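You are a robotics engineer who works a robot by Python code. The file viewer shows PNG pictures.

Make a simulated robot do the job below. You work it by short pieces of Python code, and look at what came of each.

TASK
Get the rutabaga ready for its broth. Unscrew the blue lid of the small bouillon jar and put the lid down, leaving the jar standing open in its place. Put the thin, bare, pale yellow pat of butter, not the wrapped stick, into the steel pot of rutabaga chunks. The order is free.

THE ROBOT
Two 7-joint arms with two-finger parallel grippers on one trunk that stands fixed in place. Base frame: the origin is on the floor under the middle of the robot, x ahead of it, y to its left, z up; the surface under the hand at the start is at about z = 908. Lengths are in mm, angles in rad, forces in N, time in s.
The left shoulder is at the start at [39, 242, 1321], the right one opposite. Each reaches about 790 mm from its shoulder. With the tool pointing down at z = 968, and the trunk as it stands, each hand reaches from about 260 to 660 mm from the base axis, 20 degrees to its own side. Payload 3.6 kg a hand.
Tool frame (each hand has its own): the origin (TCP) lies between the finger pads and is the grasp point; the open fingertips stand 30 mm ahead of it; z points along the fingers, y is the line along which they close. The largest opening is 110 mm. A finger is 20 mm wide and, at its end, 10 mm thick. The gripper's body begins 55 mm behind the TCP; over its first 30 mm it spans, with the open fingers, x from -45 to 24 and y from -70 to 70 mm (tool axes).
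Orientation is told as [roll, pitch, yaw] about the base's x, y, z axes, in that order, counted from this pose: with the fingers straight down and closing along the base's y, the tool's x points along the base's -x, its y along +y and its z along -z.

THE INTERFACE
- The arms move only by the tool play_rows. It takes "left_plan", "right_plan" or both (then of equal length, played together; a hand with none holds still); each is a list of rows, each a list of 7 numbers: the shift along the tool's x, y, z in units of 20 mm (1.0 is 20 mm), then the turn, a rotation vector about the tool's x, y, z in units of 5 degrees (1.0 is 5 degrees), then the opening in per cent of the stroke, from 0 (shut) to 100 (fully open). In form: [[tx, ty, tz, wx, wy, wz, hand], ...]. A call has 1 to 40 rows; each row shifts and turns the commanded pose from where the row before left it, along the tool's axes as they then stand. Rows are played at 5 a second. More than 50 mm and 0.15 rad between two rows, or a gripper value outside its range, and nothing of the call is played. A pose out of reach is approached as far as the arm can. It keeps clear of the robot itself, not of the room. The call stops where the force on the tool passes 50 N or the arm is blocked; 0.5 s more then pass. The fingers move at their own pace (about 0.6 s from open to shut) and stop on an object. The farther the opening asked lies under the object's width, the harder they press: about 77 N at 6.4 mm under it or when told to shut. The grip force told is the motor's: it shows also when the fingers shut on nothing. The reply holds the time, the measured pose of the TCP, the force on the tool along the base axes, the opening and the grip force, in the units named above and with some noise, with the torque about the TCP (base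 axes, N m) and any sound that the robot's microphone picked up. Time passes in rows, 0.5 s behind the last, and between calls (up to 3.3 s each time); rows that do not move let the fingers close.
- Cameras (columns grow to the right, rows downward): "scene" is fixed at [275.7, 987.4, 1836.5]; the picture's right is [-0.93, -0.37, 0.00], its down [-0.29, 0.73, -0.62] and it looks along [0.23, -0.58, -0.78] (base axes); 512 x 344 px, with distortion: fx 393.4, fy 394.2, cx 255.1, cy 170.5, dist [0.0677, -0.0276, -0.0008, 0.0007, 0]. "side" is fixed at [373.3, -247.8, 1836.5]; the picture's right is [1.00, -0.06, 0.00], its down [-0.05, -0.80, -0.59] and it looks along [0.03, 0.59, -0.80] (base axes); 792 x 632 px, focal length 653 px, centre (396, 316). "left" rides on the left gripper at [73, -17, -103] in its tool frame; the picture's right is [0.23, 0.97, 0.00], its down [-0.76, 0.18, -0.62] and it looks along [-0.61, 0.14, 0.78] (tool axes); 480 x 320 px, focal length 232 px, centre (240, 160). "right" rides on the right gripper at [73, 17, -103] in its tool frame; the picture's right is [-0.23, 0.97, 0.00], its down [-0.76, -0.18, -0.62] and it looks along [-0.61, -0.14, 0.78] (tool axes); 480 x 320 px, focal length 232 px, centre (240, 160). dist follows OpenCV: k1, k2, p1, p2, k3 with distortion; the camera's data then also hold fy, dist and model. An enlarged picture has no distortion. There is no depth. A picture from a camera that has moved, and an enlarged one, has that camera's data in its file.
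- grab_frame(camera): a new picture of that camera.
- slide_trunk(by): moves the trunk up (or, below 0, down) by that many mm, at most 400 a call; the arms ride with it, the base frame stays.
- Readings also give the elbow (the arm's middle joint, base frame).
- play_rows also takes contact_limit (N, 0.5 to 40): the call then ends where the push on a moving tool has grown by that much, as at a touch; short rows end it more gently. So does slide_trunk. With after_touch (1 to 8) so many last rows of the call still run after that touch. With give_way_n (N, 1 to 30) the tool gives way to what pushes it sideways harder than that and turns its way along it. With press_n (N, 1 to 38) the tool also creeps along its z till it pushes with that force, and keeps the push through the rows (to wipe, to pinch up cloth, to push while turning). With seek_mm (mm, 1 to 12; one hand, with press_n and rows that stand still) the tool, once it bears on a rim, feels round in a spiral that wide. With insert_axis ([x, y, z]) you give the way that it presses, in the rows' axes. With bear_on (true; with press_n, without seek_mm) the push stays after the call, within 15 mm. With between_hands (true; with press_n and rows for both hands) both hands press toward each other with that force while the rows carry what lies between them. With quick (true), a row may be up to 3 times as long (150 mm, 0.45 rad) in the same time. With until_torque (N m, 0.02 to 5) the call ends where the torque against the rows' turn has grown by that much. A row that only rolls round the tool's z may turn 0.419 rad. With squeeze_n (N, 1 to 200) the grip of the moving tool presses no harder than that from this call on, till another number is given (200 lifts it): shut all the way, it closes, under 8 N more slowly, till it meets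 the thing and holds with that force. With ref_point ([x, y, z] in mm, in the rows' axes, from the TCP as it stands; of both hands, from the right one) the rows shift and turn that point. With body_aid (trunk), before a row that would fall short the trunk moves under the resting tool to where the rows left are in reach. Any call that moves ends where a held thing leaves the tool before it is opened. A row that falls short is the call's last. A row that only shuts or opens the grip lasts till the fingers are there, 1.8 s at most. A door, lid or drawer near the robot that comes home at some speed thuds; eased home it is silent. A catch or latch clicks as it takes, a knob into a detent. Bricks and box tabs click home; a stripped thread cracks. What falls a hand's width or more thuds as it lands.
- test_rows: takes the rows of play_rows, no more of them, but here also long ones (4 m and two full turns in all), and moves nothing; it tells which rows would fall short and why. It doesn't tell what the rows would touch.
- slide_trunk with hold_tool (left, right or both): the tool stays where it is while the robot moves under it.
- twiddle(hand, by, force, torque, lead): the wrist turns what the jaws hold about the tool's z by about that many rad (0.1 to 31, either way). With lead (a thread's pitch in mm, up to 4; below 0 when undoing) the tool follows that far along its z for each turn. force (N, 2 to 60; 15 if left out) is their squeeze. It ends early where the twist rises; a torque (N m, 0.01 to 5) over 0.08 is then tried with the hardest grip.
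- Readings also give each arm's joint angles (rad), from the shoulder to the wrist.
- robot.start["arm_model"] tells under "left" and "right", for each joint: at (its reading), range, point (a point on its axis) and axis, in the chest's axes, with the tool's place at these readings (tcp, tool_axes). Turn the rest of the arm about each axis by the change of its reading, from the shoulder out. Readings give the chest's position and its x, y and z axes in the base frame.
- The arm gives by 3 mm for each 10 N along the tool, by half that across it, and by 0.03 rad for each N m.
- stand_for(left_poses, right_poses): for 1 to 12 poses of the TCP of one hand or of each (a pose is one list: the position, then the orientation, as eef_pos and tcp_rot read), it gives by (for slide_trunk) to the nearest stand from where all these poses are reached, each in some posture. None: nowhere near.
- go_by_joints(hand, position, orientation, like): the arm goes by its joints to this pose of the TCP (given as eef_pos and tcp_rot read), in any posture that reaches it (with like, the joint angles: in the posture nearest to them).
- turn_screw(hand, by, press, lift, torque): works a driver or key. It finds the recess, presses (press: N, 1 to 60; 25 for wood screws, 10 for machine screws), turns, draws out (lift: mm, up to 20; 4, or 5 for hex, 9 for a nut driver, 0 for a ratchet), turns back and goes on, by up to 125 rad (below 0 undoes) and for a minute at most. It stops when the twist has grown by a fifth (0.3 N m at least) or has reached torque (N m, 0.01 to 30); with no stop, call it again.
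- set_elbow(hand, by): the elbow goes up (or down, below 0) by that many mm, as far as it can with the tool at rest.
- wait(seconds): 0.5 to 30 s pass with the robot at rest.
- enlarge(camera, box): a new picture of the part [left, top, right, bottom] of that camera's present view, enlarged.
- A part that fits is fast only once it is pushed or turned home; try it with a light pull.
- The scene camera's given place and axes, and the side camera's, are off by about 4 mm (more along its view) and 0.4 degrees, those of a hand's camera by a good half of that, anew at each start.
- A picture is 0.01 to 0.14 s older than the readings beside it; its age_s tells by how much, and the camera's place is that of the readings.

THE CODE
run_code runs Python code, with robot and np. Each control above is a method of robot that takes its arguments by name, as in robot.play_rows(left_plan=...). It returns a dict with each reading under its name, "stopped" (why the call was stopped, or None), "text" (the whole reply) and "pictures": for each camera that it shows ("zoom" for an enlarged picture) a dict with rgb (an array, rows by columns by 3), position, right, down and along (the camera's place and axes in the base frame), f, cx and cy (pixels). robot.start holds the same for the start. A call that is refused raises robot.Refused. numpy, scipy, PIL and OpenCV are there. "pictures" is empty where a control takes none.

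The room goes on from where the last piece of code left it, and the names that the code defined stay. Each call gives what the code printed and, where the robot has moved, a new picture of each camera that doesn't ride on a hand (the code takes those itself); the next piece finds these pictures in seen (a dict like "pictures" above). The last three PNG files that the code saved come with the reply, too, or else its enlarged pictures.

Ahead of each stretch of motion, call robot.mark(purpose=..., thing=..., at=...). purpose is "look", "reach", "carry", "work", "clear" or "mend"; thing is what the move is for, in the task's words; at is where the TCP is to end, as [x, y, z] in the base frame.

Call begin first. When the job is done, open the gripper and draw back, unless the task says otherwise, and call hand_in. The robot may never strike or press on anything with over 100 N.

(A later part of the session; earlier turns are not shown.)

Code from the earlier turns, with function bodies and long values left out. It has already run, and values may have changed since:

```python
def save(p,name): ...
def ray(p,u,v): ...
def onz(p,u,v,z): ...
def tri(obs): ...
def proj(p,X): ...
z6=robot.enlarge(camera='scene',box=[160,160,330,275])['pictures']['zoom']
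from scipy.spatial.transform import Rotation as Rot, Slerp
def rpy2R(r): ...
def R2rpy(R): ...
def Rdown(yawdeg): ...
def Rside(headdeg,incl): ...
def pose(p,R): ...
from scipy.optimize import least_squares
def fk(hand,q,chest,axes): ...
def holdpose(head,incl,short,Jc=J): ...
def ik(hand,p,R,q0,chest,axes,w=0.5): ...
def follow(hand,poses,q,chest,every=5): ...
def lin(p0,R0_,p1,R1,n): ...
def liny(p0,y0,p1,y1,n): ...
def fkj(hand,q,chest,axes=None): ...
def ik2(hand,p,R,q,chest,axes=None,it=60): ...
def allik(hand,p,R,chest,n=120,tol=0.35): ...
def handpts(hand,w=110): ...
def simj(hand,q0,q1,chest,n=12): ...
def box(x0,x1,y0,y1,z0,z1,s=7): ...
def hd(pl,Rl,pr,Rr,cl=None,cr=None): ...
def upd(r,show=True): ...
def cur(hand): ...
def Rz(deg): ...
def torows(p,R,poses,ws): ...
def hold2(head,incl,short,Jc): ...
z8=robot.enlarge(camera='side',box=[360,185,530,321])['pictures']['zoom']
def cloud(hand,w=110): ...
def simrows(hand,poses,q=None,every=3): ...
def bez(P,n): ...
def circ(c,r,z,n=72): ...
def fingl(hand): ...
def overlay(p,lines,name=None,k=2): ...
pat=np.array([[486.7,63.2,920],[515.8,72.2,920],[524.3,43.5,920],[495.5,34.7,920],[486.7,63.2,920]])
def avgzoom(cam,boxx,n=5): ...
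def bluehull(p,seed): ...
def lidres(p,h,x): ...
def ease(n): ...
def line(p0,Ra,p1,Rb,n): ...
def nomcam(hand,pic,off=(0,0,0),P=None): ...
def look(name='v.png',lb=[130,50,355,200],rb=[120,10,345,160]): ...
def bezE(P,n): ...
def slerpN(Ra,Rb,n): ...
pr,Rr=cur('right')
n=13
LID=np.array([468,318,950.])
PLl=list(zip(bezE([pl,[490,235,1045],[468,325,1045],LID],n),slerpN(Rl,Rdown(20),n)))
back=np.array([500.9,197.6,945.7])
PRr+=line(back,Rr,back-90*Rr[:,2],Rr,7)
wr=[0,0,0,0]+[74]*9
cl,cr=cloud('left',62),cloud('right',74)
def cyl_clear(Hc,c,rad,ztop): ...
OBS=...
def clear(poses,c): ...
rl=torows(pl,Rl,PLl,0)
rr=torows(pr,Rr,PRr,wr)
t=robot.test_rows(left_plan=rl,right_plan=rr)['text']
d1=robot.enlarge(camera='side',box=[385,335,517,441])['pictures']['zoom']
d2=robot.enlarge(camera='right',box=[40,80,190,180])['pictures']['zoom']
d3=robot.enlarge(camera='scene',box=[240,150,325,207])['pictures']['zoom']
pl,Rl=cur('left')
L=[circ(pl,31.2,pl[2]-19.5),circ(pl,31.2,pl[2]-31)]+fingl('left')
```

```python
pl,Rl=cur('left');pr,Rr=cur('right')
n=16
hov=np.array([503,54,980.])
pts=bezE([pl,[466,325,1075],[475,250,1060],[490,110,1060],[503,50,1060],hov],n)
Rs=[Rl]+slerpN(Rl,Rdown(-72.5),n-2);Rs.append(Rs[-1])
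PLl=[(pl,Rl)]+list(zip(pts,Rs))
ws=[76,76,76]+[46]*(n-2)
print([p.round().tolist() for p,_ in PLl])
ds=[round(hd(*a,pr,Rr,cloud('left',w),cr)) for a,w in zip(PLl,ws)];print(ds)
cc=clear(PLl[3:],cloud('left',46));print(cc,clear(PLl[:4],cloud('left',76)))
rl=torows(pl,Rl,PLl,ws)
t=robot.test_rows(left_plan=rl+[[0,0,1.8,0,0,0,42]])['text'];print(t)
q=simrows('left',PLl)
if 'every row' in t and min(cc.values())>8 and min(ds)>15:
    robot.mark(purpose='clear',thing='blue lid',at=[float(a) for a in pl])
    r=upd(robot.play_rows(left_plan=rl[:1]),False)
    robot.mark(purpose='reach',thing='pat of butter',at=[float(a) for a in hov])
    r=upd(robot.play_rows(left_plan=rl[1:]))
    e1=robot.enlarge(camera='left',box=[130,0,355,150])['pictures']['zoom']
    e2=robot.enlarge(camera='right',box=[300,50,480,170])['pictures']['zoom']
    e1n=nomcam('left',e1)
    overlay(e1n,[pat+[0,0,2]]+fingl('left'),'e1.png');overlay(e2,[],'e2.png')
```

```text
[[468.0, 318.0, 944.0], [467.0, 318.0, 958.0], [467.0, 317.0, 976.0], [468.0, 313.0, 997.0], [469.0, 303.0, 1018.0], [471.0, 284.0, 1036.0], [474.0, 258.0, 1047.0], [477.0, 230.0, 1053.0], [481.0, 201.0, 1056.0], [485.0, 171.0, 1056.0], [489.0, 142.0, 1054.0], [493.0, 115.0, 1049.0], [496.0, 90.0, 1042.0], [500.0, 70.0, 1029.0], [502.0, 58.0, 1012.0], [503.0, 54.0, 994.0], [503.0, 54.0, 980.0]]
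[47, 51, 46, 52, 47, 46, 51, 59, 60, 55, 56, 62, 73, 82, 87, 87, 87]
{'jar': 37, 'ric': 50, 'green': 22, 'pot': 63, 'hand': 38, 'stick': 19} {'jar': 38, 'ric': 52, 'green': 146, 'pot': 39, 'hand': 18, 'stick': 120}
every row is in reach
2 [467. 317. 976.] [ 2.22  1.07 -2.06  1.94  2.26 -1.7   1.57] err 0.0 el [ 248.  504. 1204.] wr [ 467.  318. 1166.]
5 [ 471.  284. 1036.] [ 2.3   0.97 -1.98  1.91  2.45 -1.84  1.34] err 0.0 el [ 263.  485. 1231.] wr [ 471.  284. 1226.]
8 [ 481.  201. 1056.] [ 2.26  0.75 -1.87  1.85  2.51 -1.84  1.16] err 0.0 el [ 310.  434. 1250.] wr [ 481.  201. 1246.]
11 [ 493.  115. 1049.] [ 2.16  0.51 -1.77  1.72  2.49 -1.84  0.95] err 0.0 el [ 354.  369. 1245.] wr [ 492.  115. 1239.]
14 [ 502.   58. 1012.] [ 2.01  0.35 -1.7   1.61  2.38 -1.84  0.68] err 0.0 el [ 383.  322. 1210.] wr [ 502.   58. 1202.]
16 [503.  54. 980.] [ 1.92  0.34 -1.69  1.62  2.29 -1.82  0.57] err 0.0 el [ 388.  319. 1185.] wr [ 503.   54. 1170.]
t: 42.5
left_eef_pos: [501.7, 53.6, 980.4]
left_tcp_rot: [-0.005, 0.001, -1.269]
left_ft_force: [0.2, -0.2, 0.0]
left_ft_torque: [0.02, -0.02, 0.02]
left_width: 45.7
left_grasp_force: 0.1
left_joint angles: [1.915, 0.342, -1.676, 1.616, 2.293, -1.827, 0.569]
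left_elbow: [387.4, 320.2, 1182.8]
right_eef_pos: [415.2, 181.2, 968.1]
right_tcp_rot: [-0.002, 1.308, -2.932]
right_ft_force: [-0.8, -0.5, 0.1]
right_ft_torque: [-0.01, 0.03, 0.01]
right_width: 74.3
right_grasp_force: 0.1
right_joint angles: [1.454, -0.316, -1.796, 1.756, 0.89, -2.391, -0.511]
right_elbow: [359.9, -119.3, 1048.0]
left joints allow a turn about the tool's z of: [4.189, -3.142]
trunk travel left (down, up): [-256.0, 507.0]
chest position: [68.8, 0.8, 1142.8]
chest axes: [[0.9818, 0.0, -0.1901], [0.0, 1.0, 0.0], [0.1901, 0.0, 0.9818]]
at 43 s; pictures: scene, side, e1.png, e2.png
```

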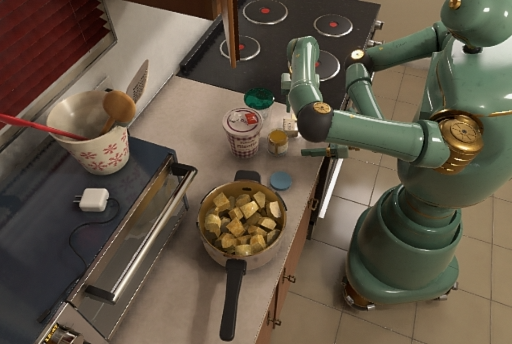

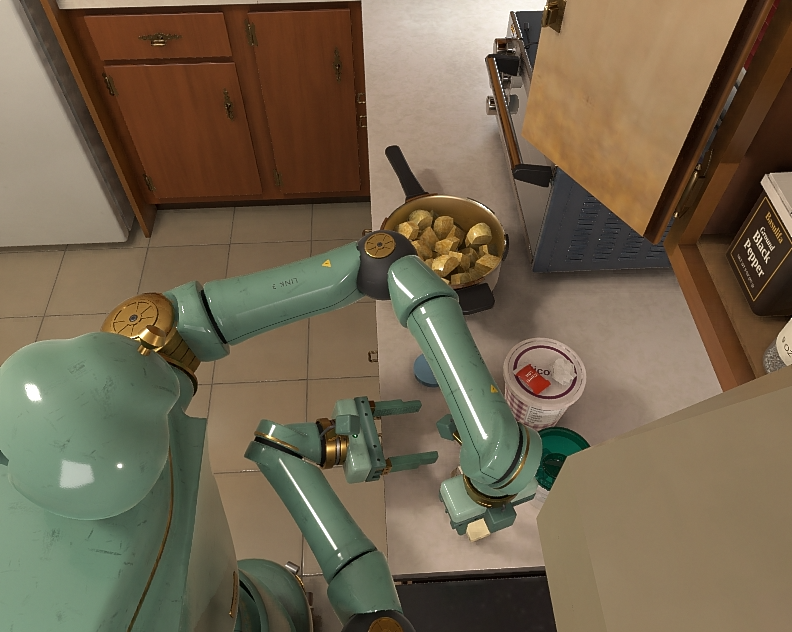

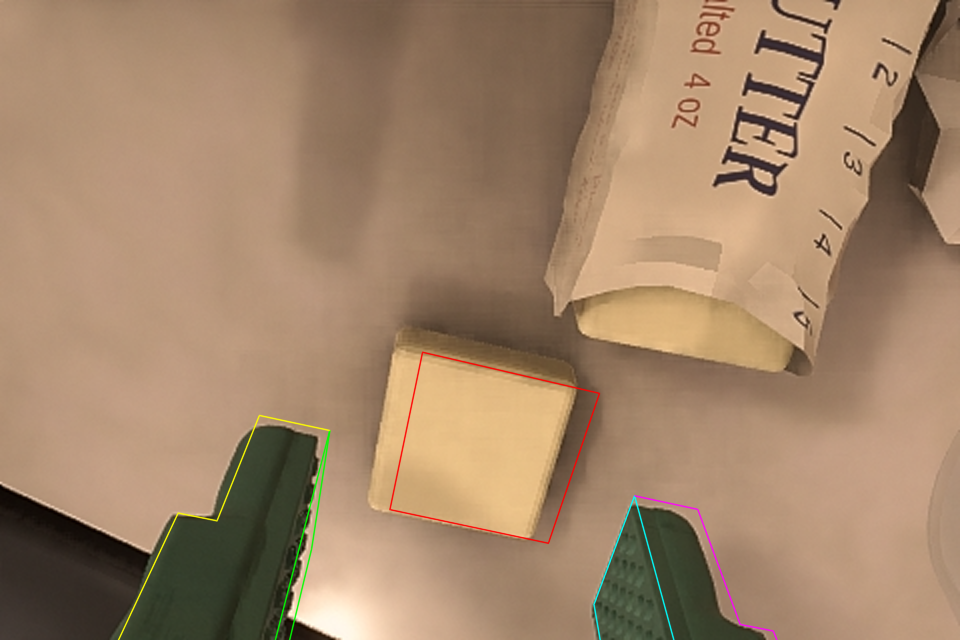

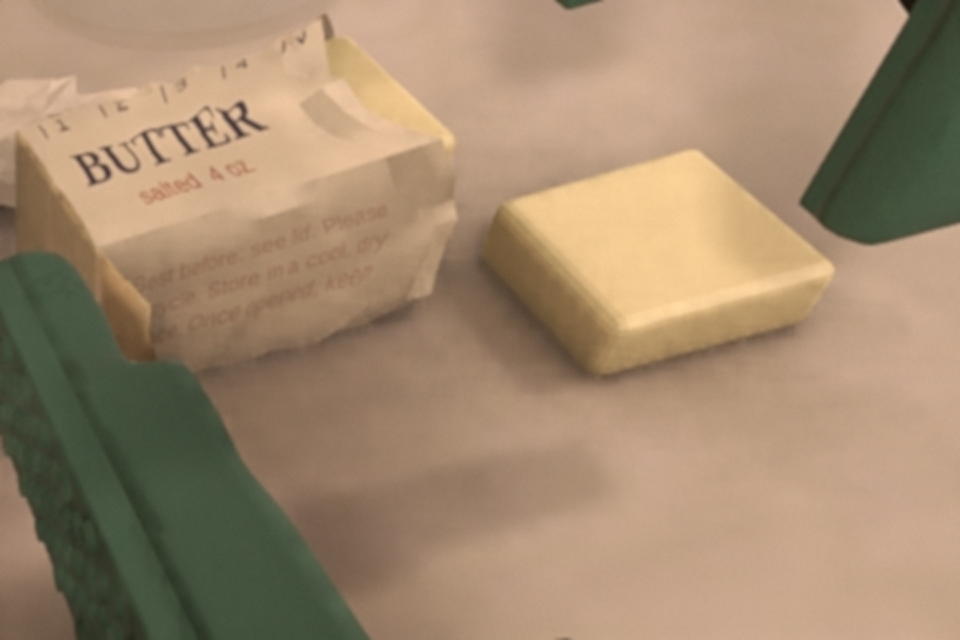

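```python
cs=np.array([onz(e1n,u/2,v/2,922) for u,v in[(393,347),(578,386),(532,540),(368,506)]]);print(cs.round(1),cs.mean(0))
pl,Rl=cur('left')
g=np.r_[cs.mean(0)[:2]+[0.5,0.2],943.5]
robot.mark(purpose='reach',thing='pat of butter',at=[float(a) for a in g])
r=upd(robot.play_rows(left_plan=torows(pl,Rl,line(pl,Rl,g,Rdown(-72.5),6),46),contact_limit=4))
e3=robot.enlarge(camera='left',box=[130,50,355,200])['pictures']['zoom']
e4=robot.enlarge(camera='right',box=[350,60,480,147])['pictures']['zoom']
overlay(e3,[],'e1.png');overlay(e4,[],'e2.png');
```

```text
[[482.2  61.5 922. ]
 [512.1  71.4 922. ]
 [521.4  42.5 922. ]
 [491.8  33.3 922. ]] [501.87997879  52.15471846 922.        ]
t: 44.4
left_eef_pos: [502.8, 50.6, 943.9]
left_tcp_rot: [0.001, -0.002, -1.27]
left_ft_force: [0.1, -0.3, 2.5]
left_ft_torque: [-0.02, 0.1, -0.01]
left_width: 45.7
left_grasp_force: 0.1
left_joint angles: [1.841, 0.337, -1.691, 1.621, 2.19, -1.773, 0.559]
left_elbow: [389.6, 316.9, 1162.0]
right_eef_pos: [414.8, 181.3, 968.3]
right_tcp_rot: [-0.002, 1.31, -2.932]
right_ft_force: [-0.8, -0.3, -0.2]
right_ft_torque: [-0.03, 0.0, -0.02]
right_width: 74.3
right_grasp_force: 0.1
right_joint angles: [1.454, -0.316, -1.796, 1.754, 0.89, -2.391, -0.511]
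right_elbow: [359.9, -119.3, 1048.0]
left joints allow a turn about the tool's z of: [4.014, -3.142]
trunk travel left (down, up): [-256.0, 507.0]
chest position: [68.4, 0.8, 1142.9]
chest axes: [[0.9819, 0.0, -0.1896], [0.0, 1.0, -0.0001], [0.1896, 0.0001, 0.9819]]
at 44 s; pictures: scene, side, e1.png, e2.png
```

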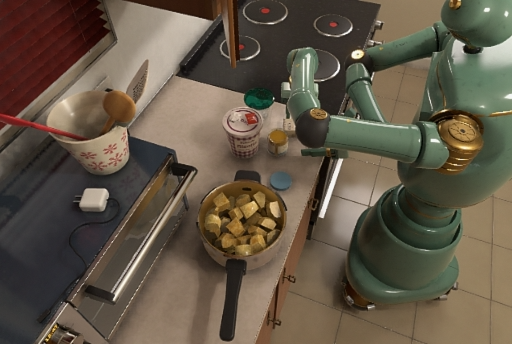

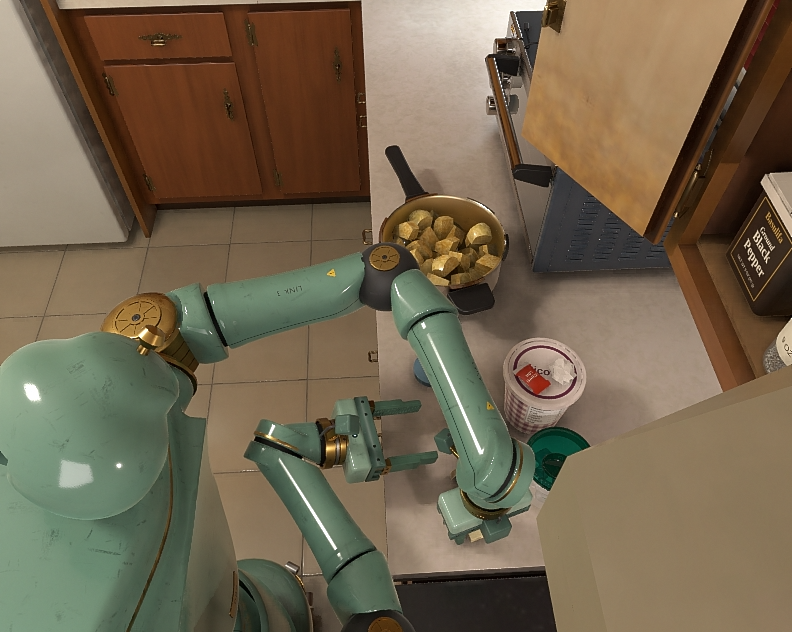

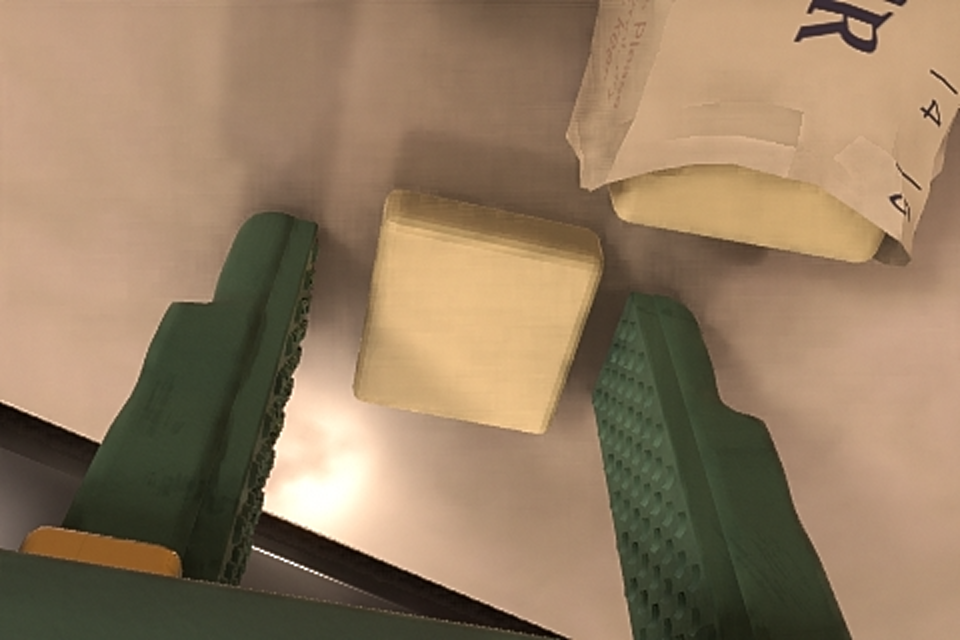

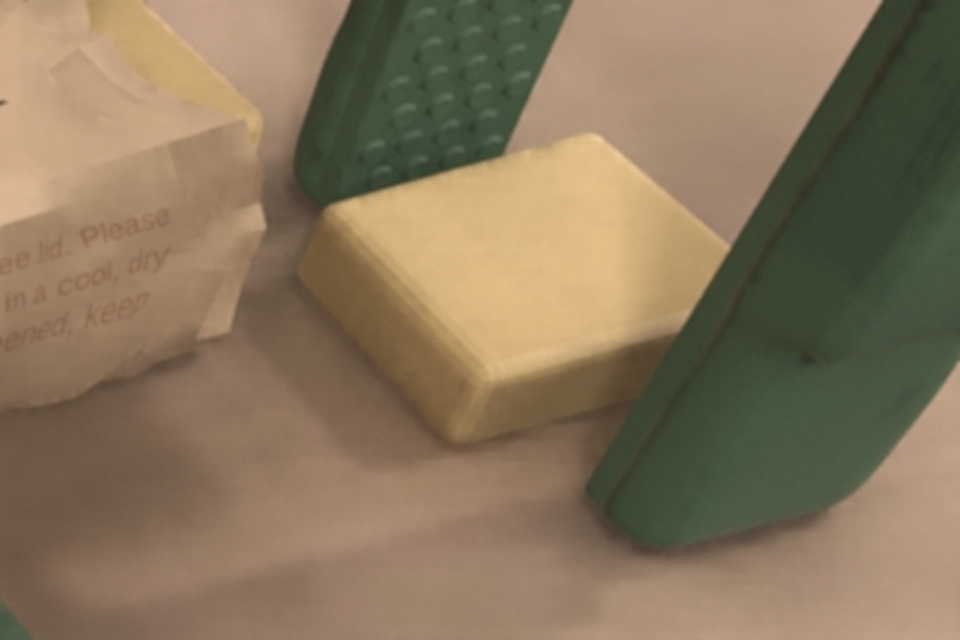

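```python
robot.mark(purpose='reach',thing='pat of butter',at=[503.,52.,945.])
r=upd(robot.play_rows(left_plan=[[0.03,0.03,-0.08,0,0,0,0],[0,0,0,0,0,0,0]],squeeze_n=5))
e3=robot.enlarge(camera='left',box=[130,50,355,200])['pictures']['zoom']
e4=robot.enlarge(camera='right',box=[350,60,480,147])['pictures']['zoom']
overlay(e3,[],'e1.png')
rim8=[(100,262),(140,140),(260,62),(380,45),(520,66),(640,160),(678,270),(645,365),(560,440),(415,472),(290,457),(170,390),(115,320)]
rim6=[(227,345),(255,255),(360,155),(500,125),(620,150),(720,225),(760,340),(735,440),(650,535),(500,585),(350,550),(260,470)]
def rr_(x): return [np.hypot(*(onz(z8,u,v,x[2])[:2]-x[:2]))-x[3] for u,v in rim8]+[np.hypot(*(onz(z6,u/2,v/2,x[2])[:2]-x[:2]))-x[3] for u,v in rim6]
s=least_squares(rr_,[498,521,1000,103]);print(s.x.round(1),np.abs(s.fun).mean());POT=s.x
```

```text
t: 45.3
left_eef_pos: [503.6, 52.5, 943.8]
left_tcp_rot: [0.001, -0.001, -1.27]
left_ft_force: [-0.5, 0.3, -0.5]
left_ft_torque: [0.0, 0.06, 0.0]
left_width: 33.5
left_grasp_force: 0.0
left_joint angles: [1.843, 0.339, -1.691, 1.623, 2.192, -1.775, 0.559]
left_elbow: [389.7, 314.5, 1162.1]
right_eef_pos: [415.2, 181.3, 968.0]
right_tcp_rot: [-0.002, 1.308, -2.932]
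right_ft_force: [0.3, 0.1, 0.7]
right_ft_torque: [0.01, 0.04, -0.02]
right_width: 74.3
right_grasp_force: 0.0
right_joint angles: [1.454, -0.316, -1.796, 1.756, 0.89, -2.391, -0.511]
right_elbow: [359.9, -119.3, 1048.0]
left joints allow a turn about the tool's z of: [4.014, -3.142]
trunk travel left (down, up): [-256.0, 507.0]
chest position: [68.9, 0.9, 1142.8]
chest axes: [[0.9818, 0.0, -0.1901], [0.0, 1.0, -0.0001], [0.1901, 0.0001, 0.9818]]
[ 498.5  525.  1009.9  108.2] 1.193384830391833
at 45 s; pictures: scene, side, e1.png
```

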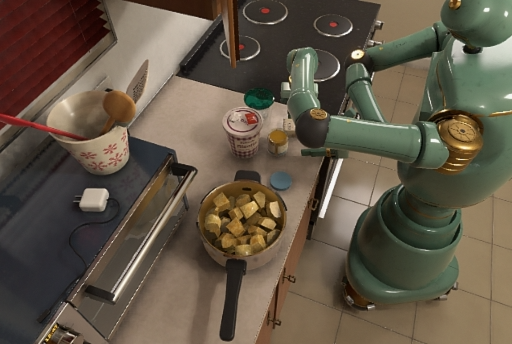

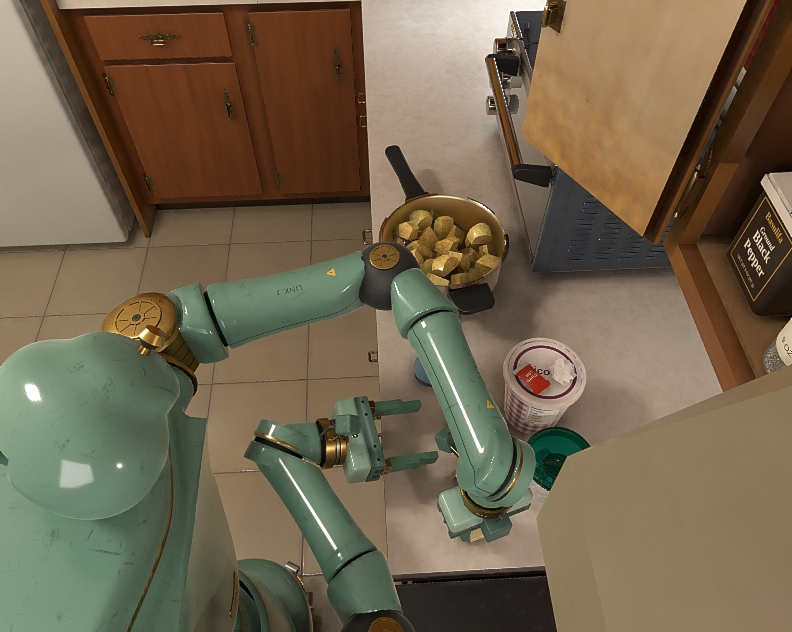

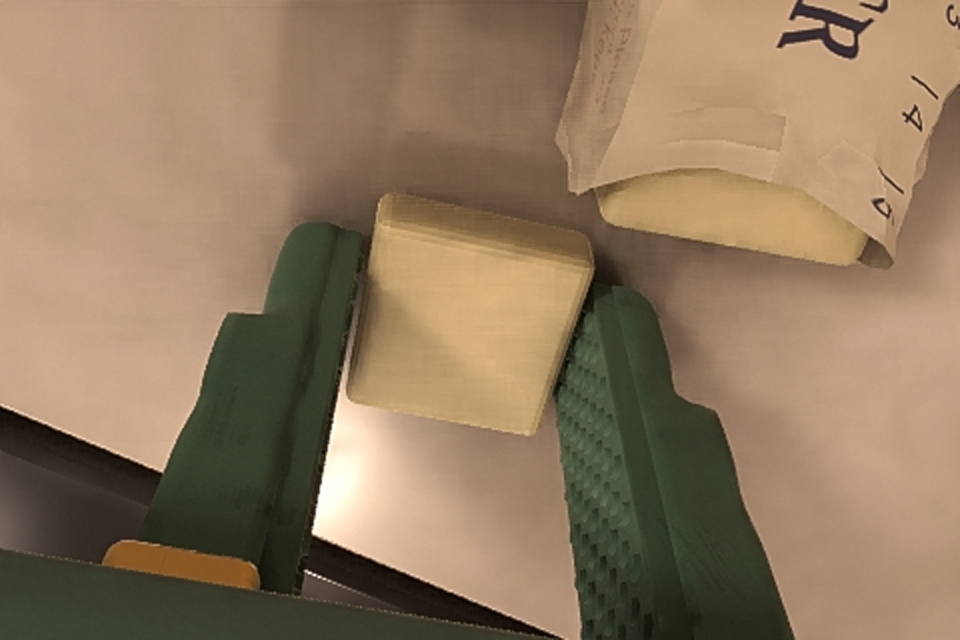

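```python
r=upd(robot.play_rows(left_plan=[[0,0,0,0,0,0,0]]),False);print(r['left_width'],r['left_grasp_force'])
pl,Rl=cur('left');pr,Rr=cur('right')
OBS['pot']=((498.5,525),112,1011)
n=18
hov=np.array([484,505,1068.])
PLl=list(zip(bezE([pl,[503,50,1090],[470,60,1080],[455,250,1075],[470,420,1090],hov],n),slerpN(Rl,Rdown(-60),n)))
print([p.round().tolist() for p,_ in PLl])
c32=cloud('left',32)
ds=[round(hd(*a,pr,Rr,c32,cr)) for a in PLl];print(ds);cc=clear(PLl,c32);print(cc)
rl=torows(pl,Rl,PLl,0)
t=robot.test_rows(left_plan=rl+[[0,0,2.4,0,0,0,0]])['text'];print(t)
q=simrows('left',PLl)
if r['left_grasp_force']>3 and 27<r['left_width']<33 and 'every row' in t and min(ds)>15 and min(cc.values())>8:
    robot.mark(purpose='carry',thing='pat of butter',at=[float(a) for a in hov])
    r=upd(robot.play_rows(left_plan=rl))
    f1=robot.enlarge(camera='left',box=[90,0,390,200])['pictures']['zoom']
    f2=robot.enlarge(camera='side',box=[360,185,530,321])['pictures']['zoom']
    f1n=nomcam('left',f1);pl,Rl=cur('left')
    foot=lambda z:np.array([[16,26,0],[16,-26,0],[-16,-26,0],[-16,26,0],[16,26,0]])@Rl.T+[pl[0],pl[1],z]
    overlay(f1n,[foot(1000),foot(980)],'f1.png');overlay(f2,[foot(1000),foot(980)],'f2.png',1)
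```

```text
25.6 6.4
[[503.0, 52.0, 962.0], [502.0, 52.0, 984.0], [500.0, 55.0, 1010.0], [494.0, 64.0, 1038.0], [487.0, 88.0, 1058.0], [480.0, 120.0, 1069.0], [475.0, 156.0, 1074.0], [472.0, 193.0, 1077.0], [469.0, 231.0, 1079.0], [468.0, 269.0, 1080.0], [468.0, 307.0, 1080.0], [469.0, 343.0, 1080.0], [471.0, 378.0, 1079.0], [473.0, 410.0, 1079.0], [476.0, 440.0, 1077.0], [478.0, 466.0, 1075.0], [481.0, 488.0, 1072.0], [484.0, 505.0, 1068.0]]
[83, 90, 87, 82, 74, 67, 71, 78, 77, 82, 97, 121, 148, 175, 202, 225, 245, 260]
{'jar': 63, 'ric': 57, 'green': 19, 'pot': 27, 'hand': 46, 'stick': 20}
every row is in reach
2 [ 500.   55. 1010.] [ 1.99  0.35 -1.67  1.62  2.37 -1.86  0.62] err 0.0 el [ 384.  321. 1204.] wr [ 499.   55. 1200.]
5 [ 480.  120. 1069.] [ 2.13  0.54 -1.67  1.76  2.54 -1.96  0.65] err 0.0 el [ 351.  379. 1240.] wr [ 479.  120. 1259.]
8 [ 469.  231. 1079.] [ 2.18  0.86 -1.69  1.87  2.59 -2.07  0.56] err 0.0 el [ 296.  459. 1228.] wr [ 469.  231. 1269.]
11 [ 469.  343. 1080.] [ 2.19  1.11 -1.7   1.82  2.61 -2.21  0.39] err 0.0 el [ 240.  508. 1205.] wr [ 469.  343. 1270.]
14 [ 476.  440. 1077.] [ 2.17  1.23 -1.69  1.63  2.57 -2.31  0.18] err 0.0 el [ 210.  526. 1189.] wr [ 475.  440. 1267.]
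17 [ 484.  505. 1068.] [ 2.12  1.25 -1.66  1.44  2.5  -2.32 -0.  ] err 0.0 el [ 206.  529. 1181.] wr [ 484.  505. 1258.]
at 46 s; pictures: scene, side
```

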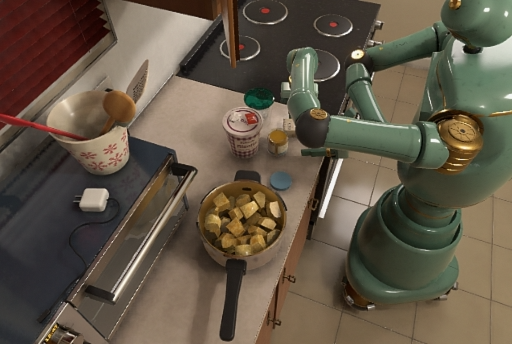

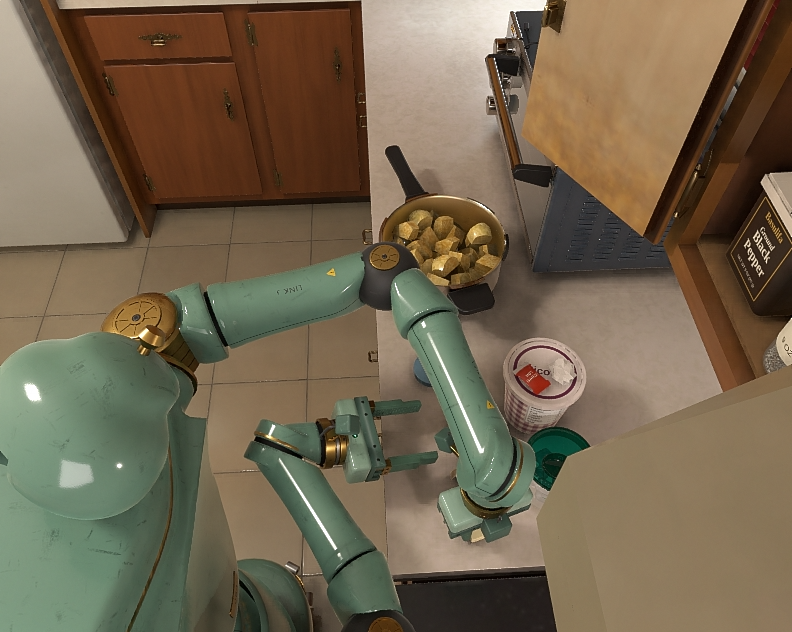

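```python
e3=robot.enlarge(camera='left',box=[130,50,355,200])['pictures']['zoom']
r_=robot.enlarge(camera='right',box=[350,60,480,147]);e4=r_['pictures']['zoom'];print(r_['text'])
overlay(e3,[],'e1.png');overlay(e4,[],'e2.png');
```

```text
3.68 times; it has an f, cx and cy of its own
at 46 s; pictures: e1.png, e2.png
```

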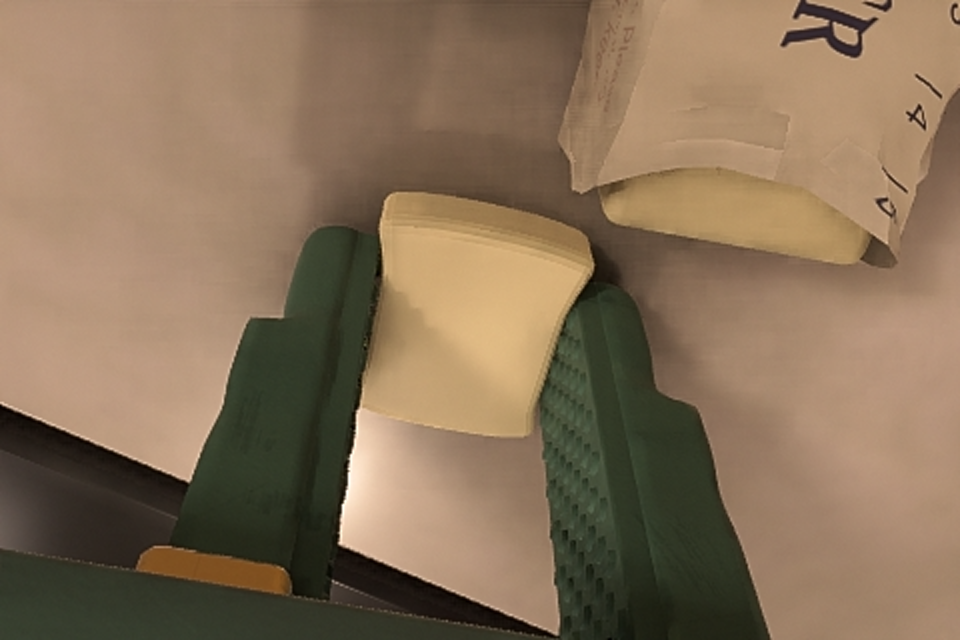

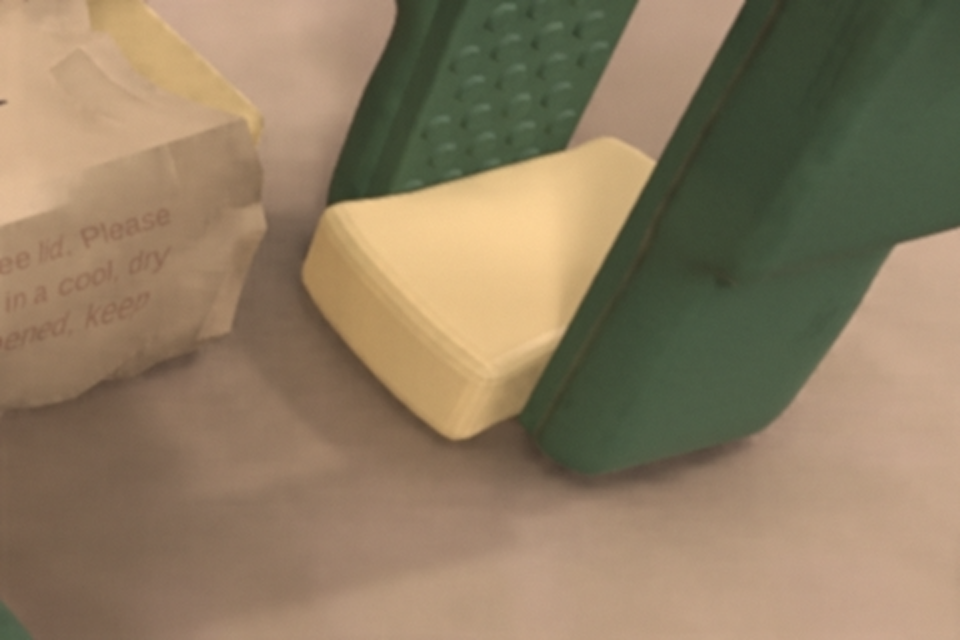

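```python
robot.mark(purpose='carry',thing='pat of butter',at=[float(a) for a in hov])
PL2=[(pl+[0,0,6],Rl)]+PLl
r=upd(robot.play_rows(left_plan=torows(pl,Rl,PL2,0),squeeze_n=3.5))
f1=robot.enlarge(camera='left',box=[90,0,390,200])['pictures']['zoom']
f2=robot.enlarge(camera='side',box=[360,185,530,321])['pictures']['zoom']
f3=robot.enlarge(camera='scene',box=[160,160,330,275])['pictures']['zoom']
f1n=nomcam('left',f1);pl,Rl=cur('left')
foot=lambda z:np.array([[16,26,0],[16,-26,0],[-16,-26,0],[-16,26,0],[16,26,0]])@Rl.T+[pl[0],pl[1],z]
overlay(f1n,[foot(1000),foot(980)],'f1.png');overlay(z8,[foot(1000),foot(980)],'f2.png',1);overlay(z6,[foot(1000),foot(980)],'f3.png');
```

```text
t: 50.6
left_eef_pos: [482.0, 505.4, 1069.2]
left_tcp_rot: [-0.001, 0.001, -1.042]
left_ft_force: [-0.1, -0.5, 0.3]
left_ft_torque: [0.03, 0.01, 0.01]
left_width: 24.5
left_grasp_force: 2.5
left_joint angles: [2.122, 1.262, -1.66, 1.449, 2.506, -2.323, 0.007]
left_elbow: [202.3, 530.8, 1179.2]
right_eef_pos: [415.0, 181.4, 968.1]
right_tcp_rot: [-0.002, 1.308, -2.932]
right_ft_force: [0.3, 0.2, 0.6]
right_ft_torque: [0.0, -0.02, -0.05]
right_width: 74.3
right_grasp_force: 0.1
right_joint angles: [1.454, -0.316, -1.796, 1.756, 0.89, -2.391, -0.511]
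right_elbow: [359.9, -119.3, 1048.0]
left joints allow a turn about the tool's z of: [3.316, -3.316]
trunk travel left (down, up): [-256.0, 507.0]
chest position: [68.6, 0.9, 1142.8]
chest axes: [[0.9818, 0.0, -0.1898], [0.0, 1.0, -0.0002], [0.1898, 0.0002, 0.9818]]
at 51 s; pictures: scene, side, f1.png, f2.png, f3.png
```

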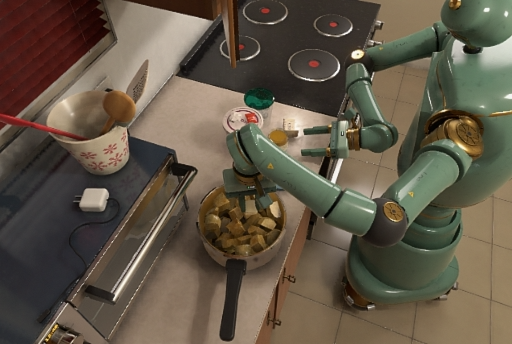

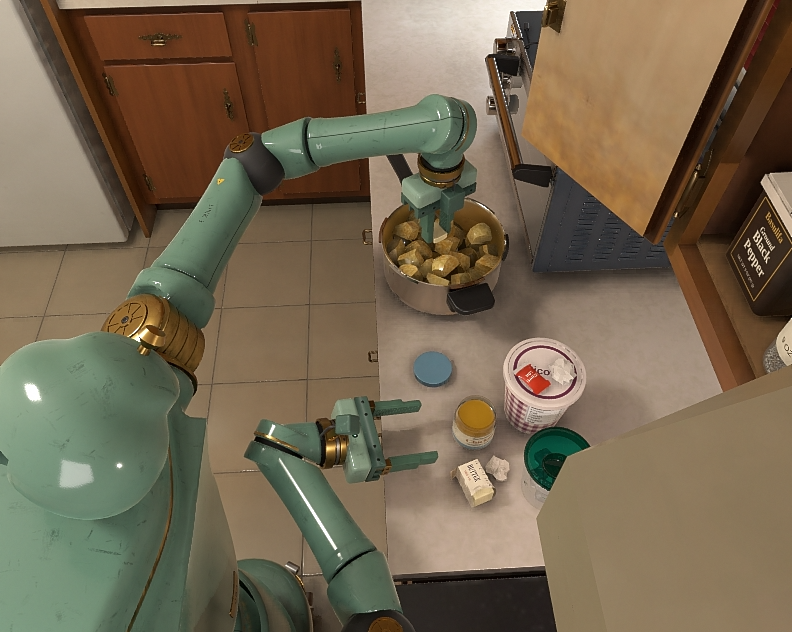

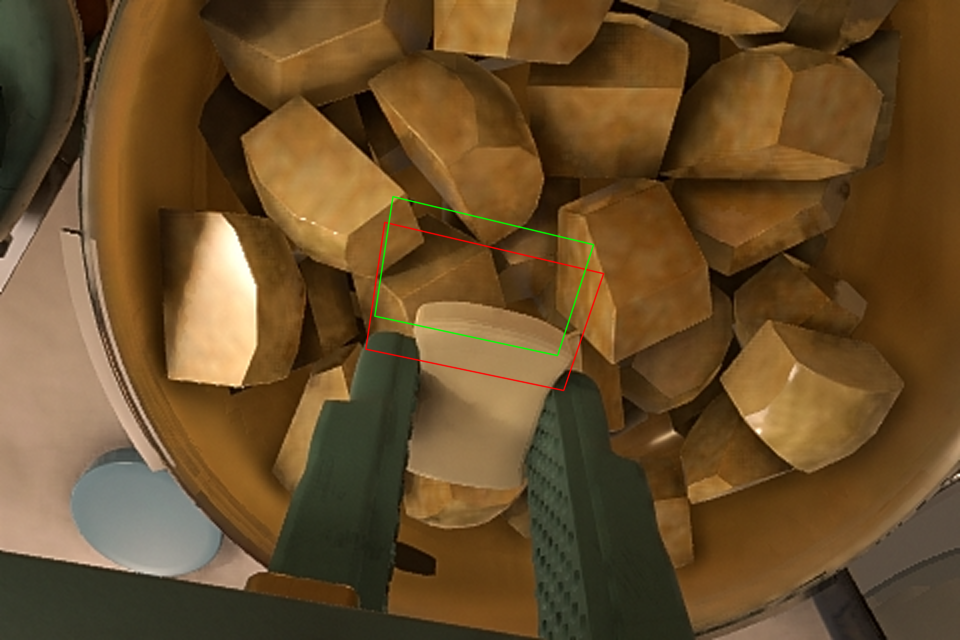

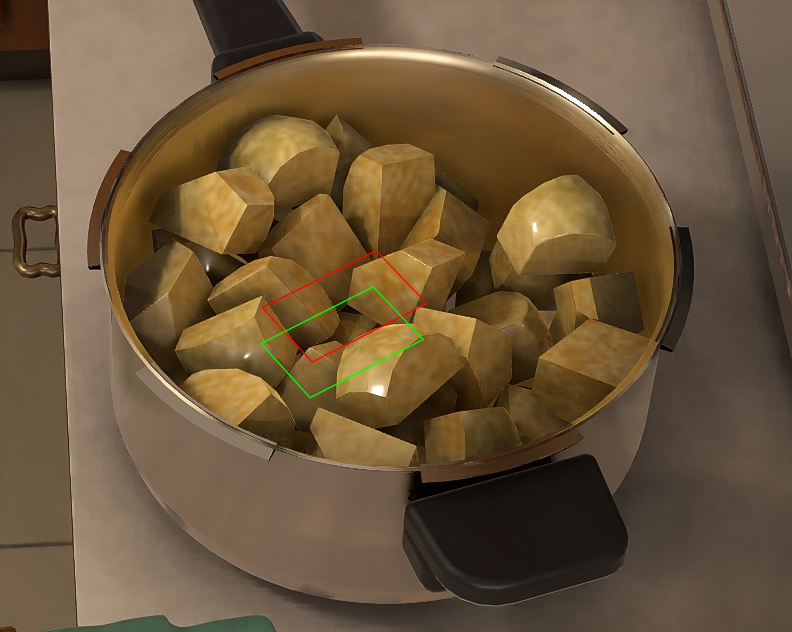

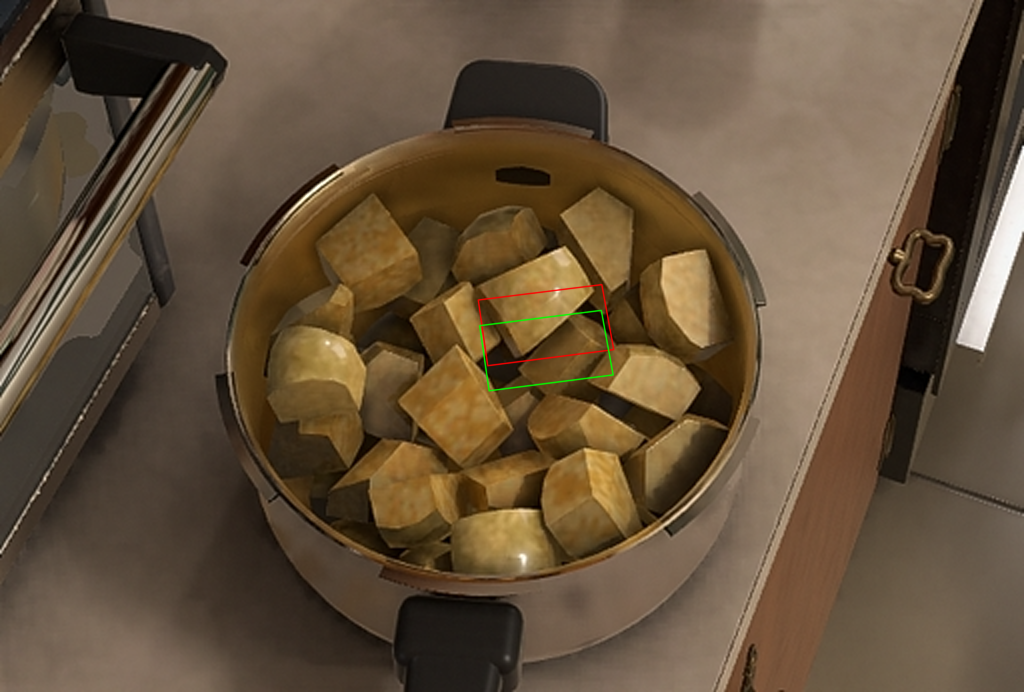

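```python
print('a',tri([(z8,262,296),(f1n,398/2,198/2),(z6,590/2,380/2)]))
print('b',tri([(z8,408,324),(z6,517/2,357/2)]),tri([(z8,340,362),(z6,594/2,290/2)]),tri([(z8,463,360),(z6,478/2,287/2)]))
print('c',tri([(z8,353,270),(f1n,560/2,208/2),(z6,512/2,430/2)]),tri([(z8,433,271),(f1n,612/2,280/2)]),tri([(z8,466,253),(f1n,613/2,363/2),(z6,456/2,345/2)]),tri([(f1n,613/2,363/2),(z6,456/2,345/2)]))
print('d',tri([(z8,270,256),(f1n,478/2,147/2),(z6,575/2,430/2)]),tri([(f1n,487/2,243/2),(z6,545/2,395/2)]))
print('e',tri([(f1n,487/2,246/2),(z6,520/2,368/2),(z8,335,342)]),tri([(f1n,381/2,285/2),(z6,612/2,345/2)]))
```

```text
a (array([453.3, 515.5, 994.5]), [1.1, 5.2, 5.2])
b (array([500.2, 511.9, 978.4]), [7.9, 7.9]) (array([474.4, 479.9, 996.3]), [4.0, 4.0]) (array([522.7, 489.3, 983.7]), [3.1, 3.1])
c (array([485.1, 538.8, 977.8]), [5.6, 6.6, 6.5]) (array([512.7, 531.2, 984.5]), [6.9, 6.9]) (array([519.7, 523.5, 999.6]), [10.8, 6.0, 7.9]) (array([519.3, 517.7, 985.9]), [3.8, 3.8])
d (array([456.3, 536.6, 991.3]), [2.4, 6.1, 5.4]) (array([484.2, 504.7, 941.4]), [1.3, 1.3])
e (array([483.3, 512.4, 971.8]), [4.5, 7.1, 2.7]) (array([467.3, 471.9, 942.9]), [2.6, 2.6])
at 51 s; pictures: none, as the robot has not moved
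```

```python
pl,Rl=cur('left');g=np.array([482,509,1021.])
robot.mark(purpose='carry',thing='pat of butter',at=[float(a) for a in g])
r=upd(robot.play_rows(left_plan=torows(pl,Rl,line(pl,Rl,g,Rl,9),0),contact_limit=2))
f1=robot.enlarge(camera='left',box=[90,20,390,220])['pictures']['zoom']
f2=robot.enlarge(camera='side',box=[375,195,507,301])['pictures']['zoom']
f3=robot.enlarge(camera='scene',box=[195,180,295,247])['pictures']['zoom']
overlay(f1,[],'f1.png');overlay(f2,[],'f2.png',1);overlay(f3,[],'f3.png');
```

```text
t: 53.0
left_eef_pos: [483.3, 508.8, 1021.8]
left_tcp_rot: [0.001, 0.001, -1.042]
left_ft_force: [-0.3, -0.2, 0.1]
left_ft_torque: [-0.03, 0.0, 0.03]
left_width: 24.5
left_grasp_force: 2.1
left_joint angles: [1.995, 1.3, -1.639, 1.491, 2.367, -2.149, -0.103]
left_elbow: [197.7, 534.4, 1163.8]
right_eef_pos: [415.0, 181.4, 968.1]
right_tcp_rot: [-0.002, 1.308, -2.932]
right_ft_force: [-1.0, -0.3, 0.3]
right_ft_torque: [-0.02, -0.01, 0.01]
right_width: 74.3
right_grasp_force: 0.0
right_joint angles: [1.454, -0.316, -1.796, 1.756, 0.89, -2.391, -0.511]
right_elbow: [359.9, -119.3, 1048.0]
left joints allow a turn about the tool's z of: [2.967, -3.316]
trunk travel left (down, up): [-256.0, 507.0]
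chest position: [68.6, 0.9, 1142.8]
chest axes: [[0.9818, 0.0, -0.1898], [0.0, 1.0, -0.0002], [0.1898, 0.0002, 0.9818]]
at 53 s; pictures: scene, side, f1.png, f2.png, f3.png
```

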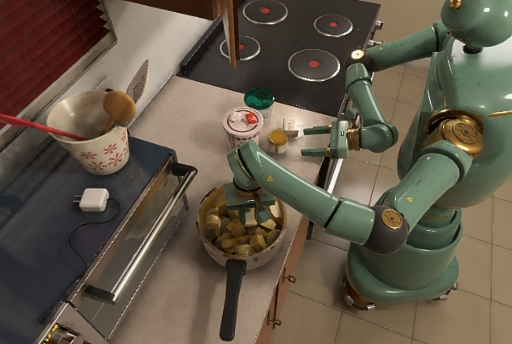

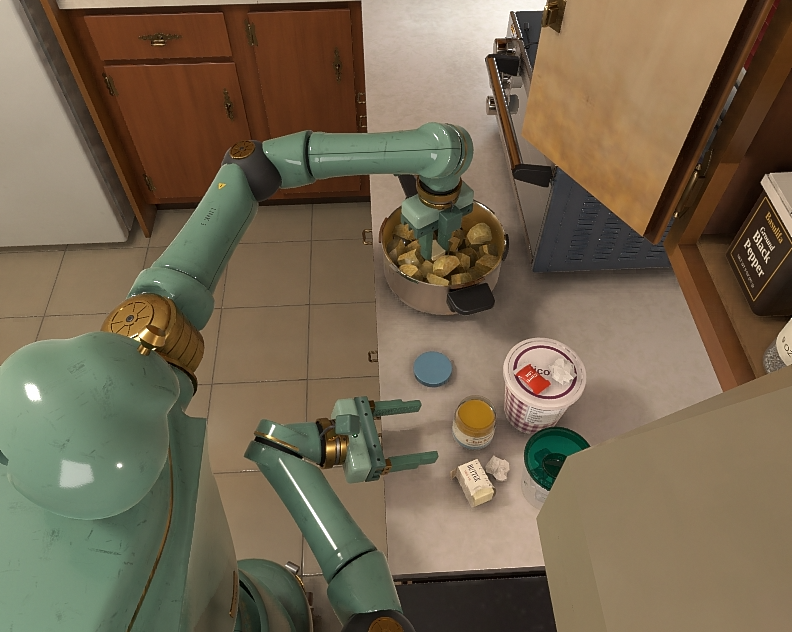

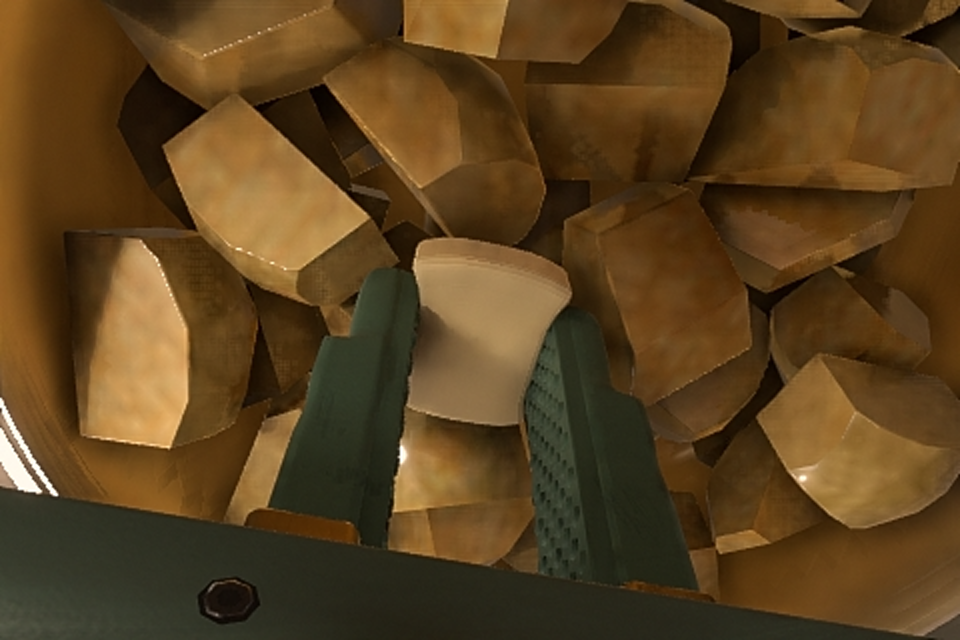

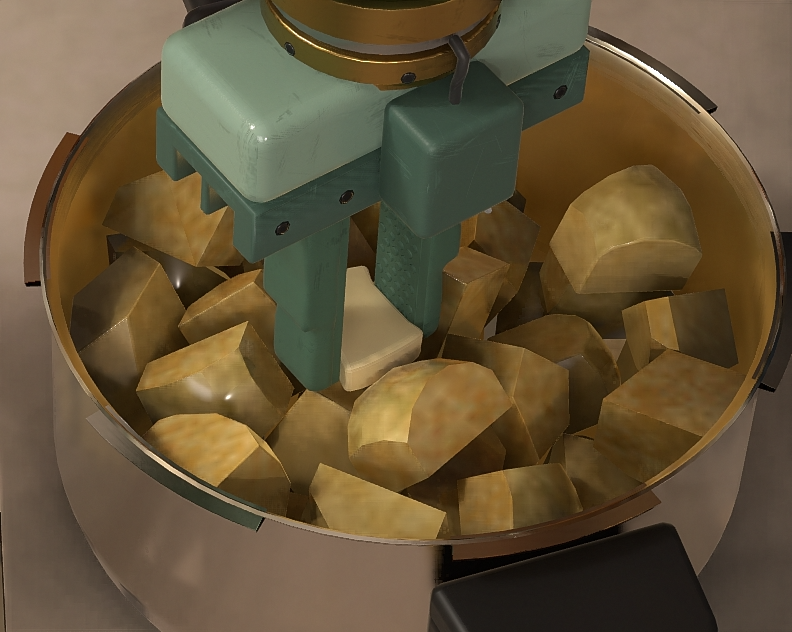

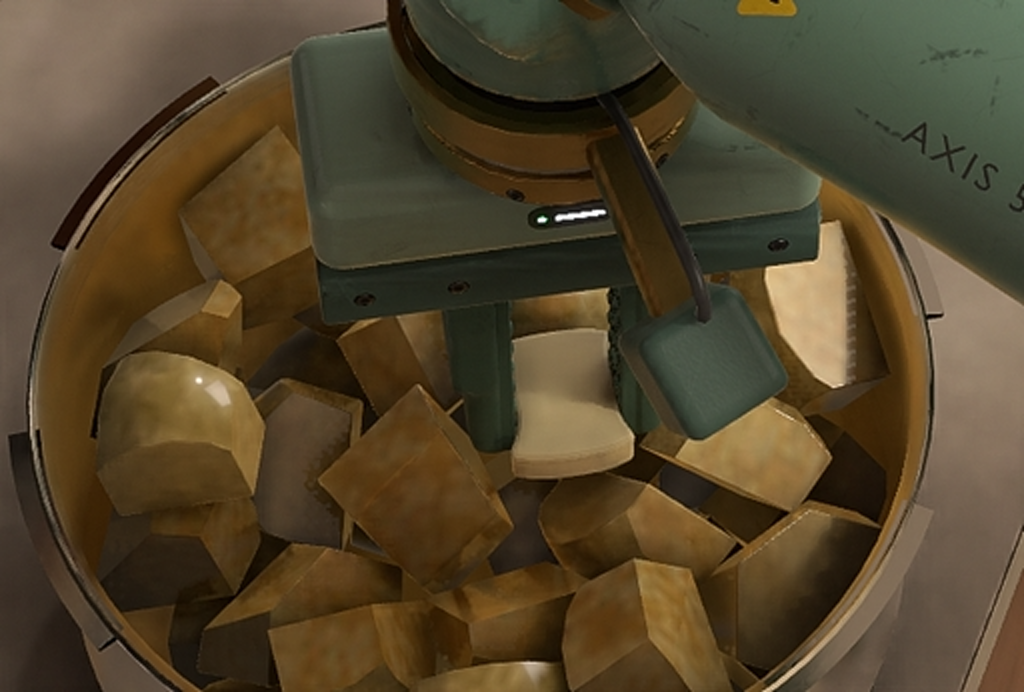

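```python
robot.mark(purpose='carry',thing='pat of butter',at=[483.,509.,1015.])
r=upd(robot.play_rows(left_plan=[[0,0,0.12,0,0,0,0]]*3+[[0,0,0,0,0,0,35]]*2,contact_limit=2,after_touch=2))
f1=robot.enlarge(camera='left',box=[90,20,390,220])['pictures']['zoom']
f2=robot.enlarge(camera='side',box=[375,195,507,301])['pictures']['zoom']
overlay(f1,[],'f1.png');overlay(f2,[],'f2.png',1);
```

```text
t: 54.4
left_eef_pos: [483.7, 508.9, 1021.4]
left_tcp_rot: [0.001, 0.001, -1.042]
left_ft_force: [2.1, -0.4, 0.9]
left_mean force: [1.21, 0.08, 0.61]
left_ft_torque: [0.0, -0.04, 0.01]
left_width: 38.2
left_grasp_force: 0.2
left_joint angles: [1.993, 1.3, -1.637, 1.491, 2.365, -2.149, -0.105]
left_elbow: [198.3, 534.0, 1164.0]
right_eef_pos: [415.2, 181.4, 968.0]
right_tcp_rot: [-0.002, 1.308, -2.932]
right_ft_force: [0.5, 0.2, -0.4]
right_mean force: [0.0, -0.01, -0.23]
right_ft_torque: [-0.07, 0.03, -0.01]
right_width: 74.3
right_grasp_force: 0.0
right_joint angles: [1.454, -0.316, -1.796, 1.754, 0.89, -2.391, -0.511]
right_elbow: [359.9, -119.3, 1048.0]
left joints allow a turn about the tool's z of: [2.967, -3.142]
a touch in row 2; it went on from row 4
trunk travel left (down, up): [-256.0, 507.0]
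chest position: [68.8, 1.0, 1142.8]
chest axes: [[0.9818, -0.0002, -0.19], [0.0001, 1.0, -0.0003], [0.19, 0.0002, 0.9818]]
at 54 s; pictures: scene, side, f1.png, f2.png
```

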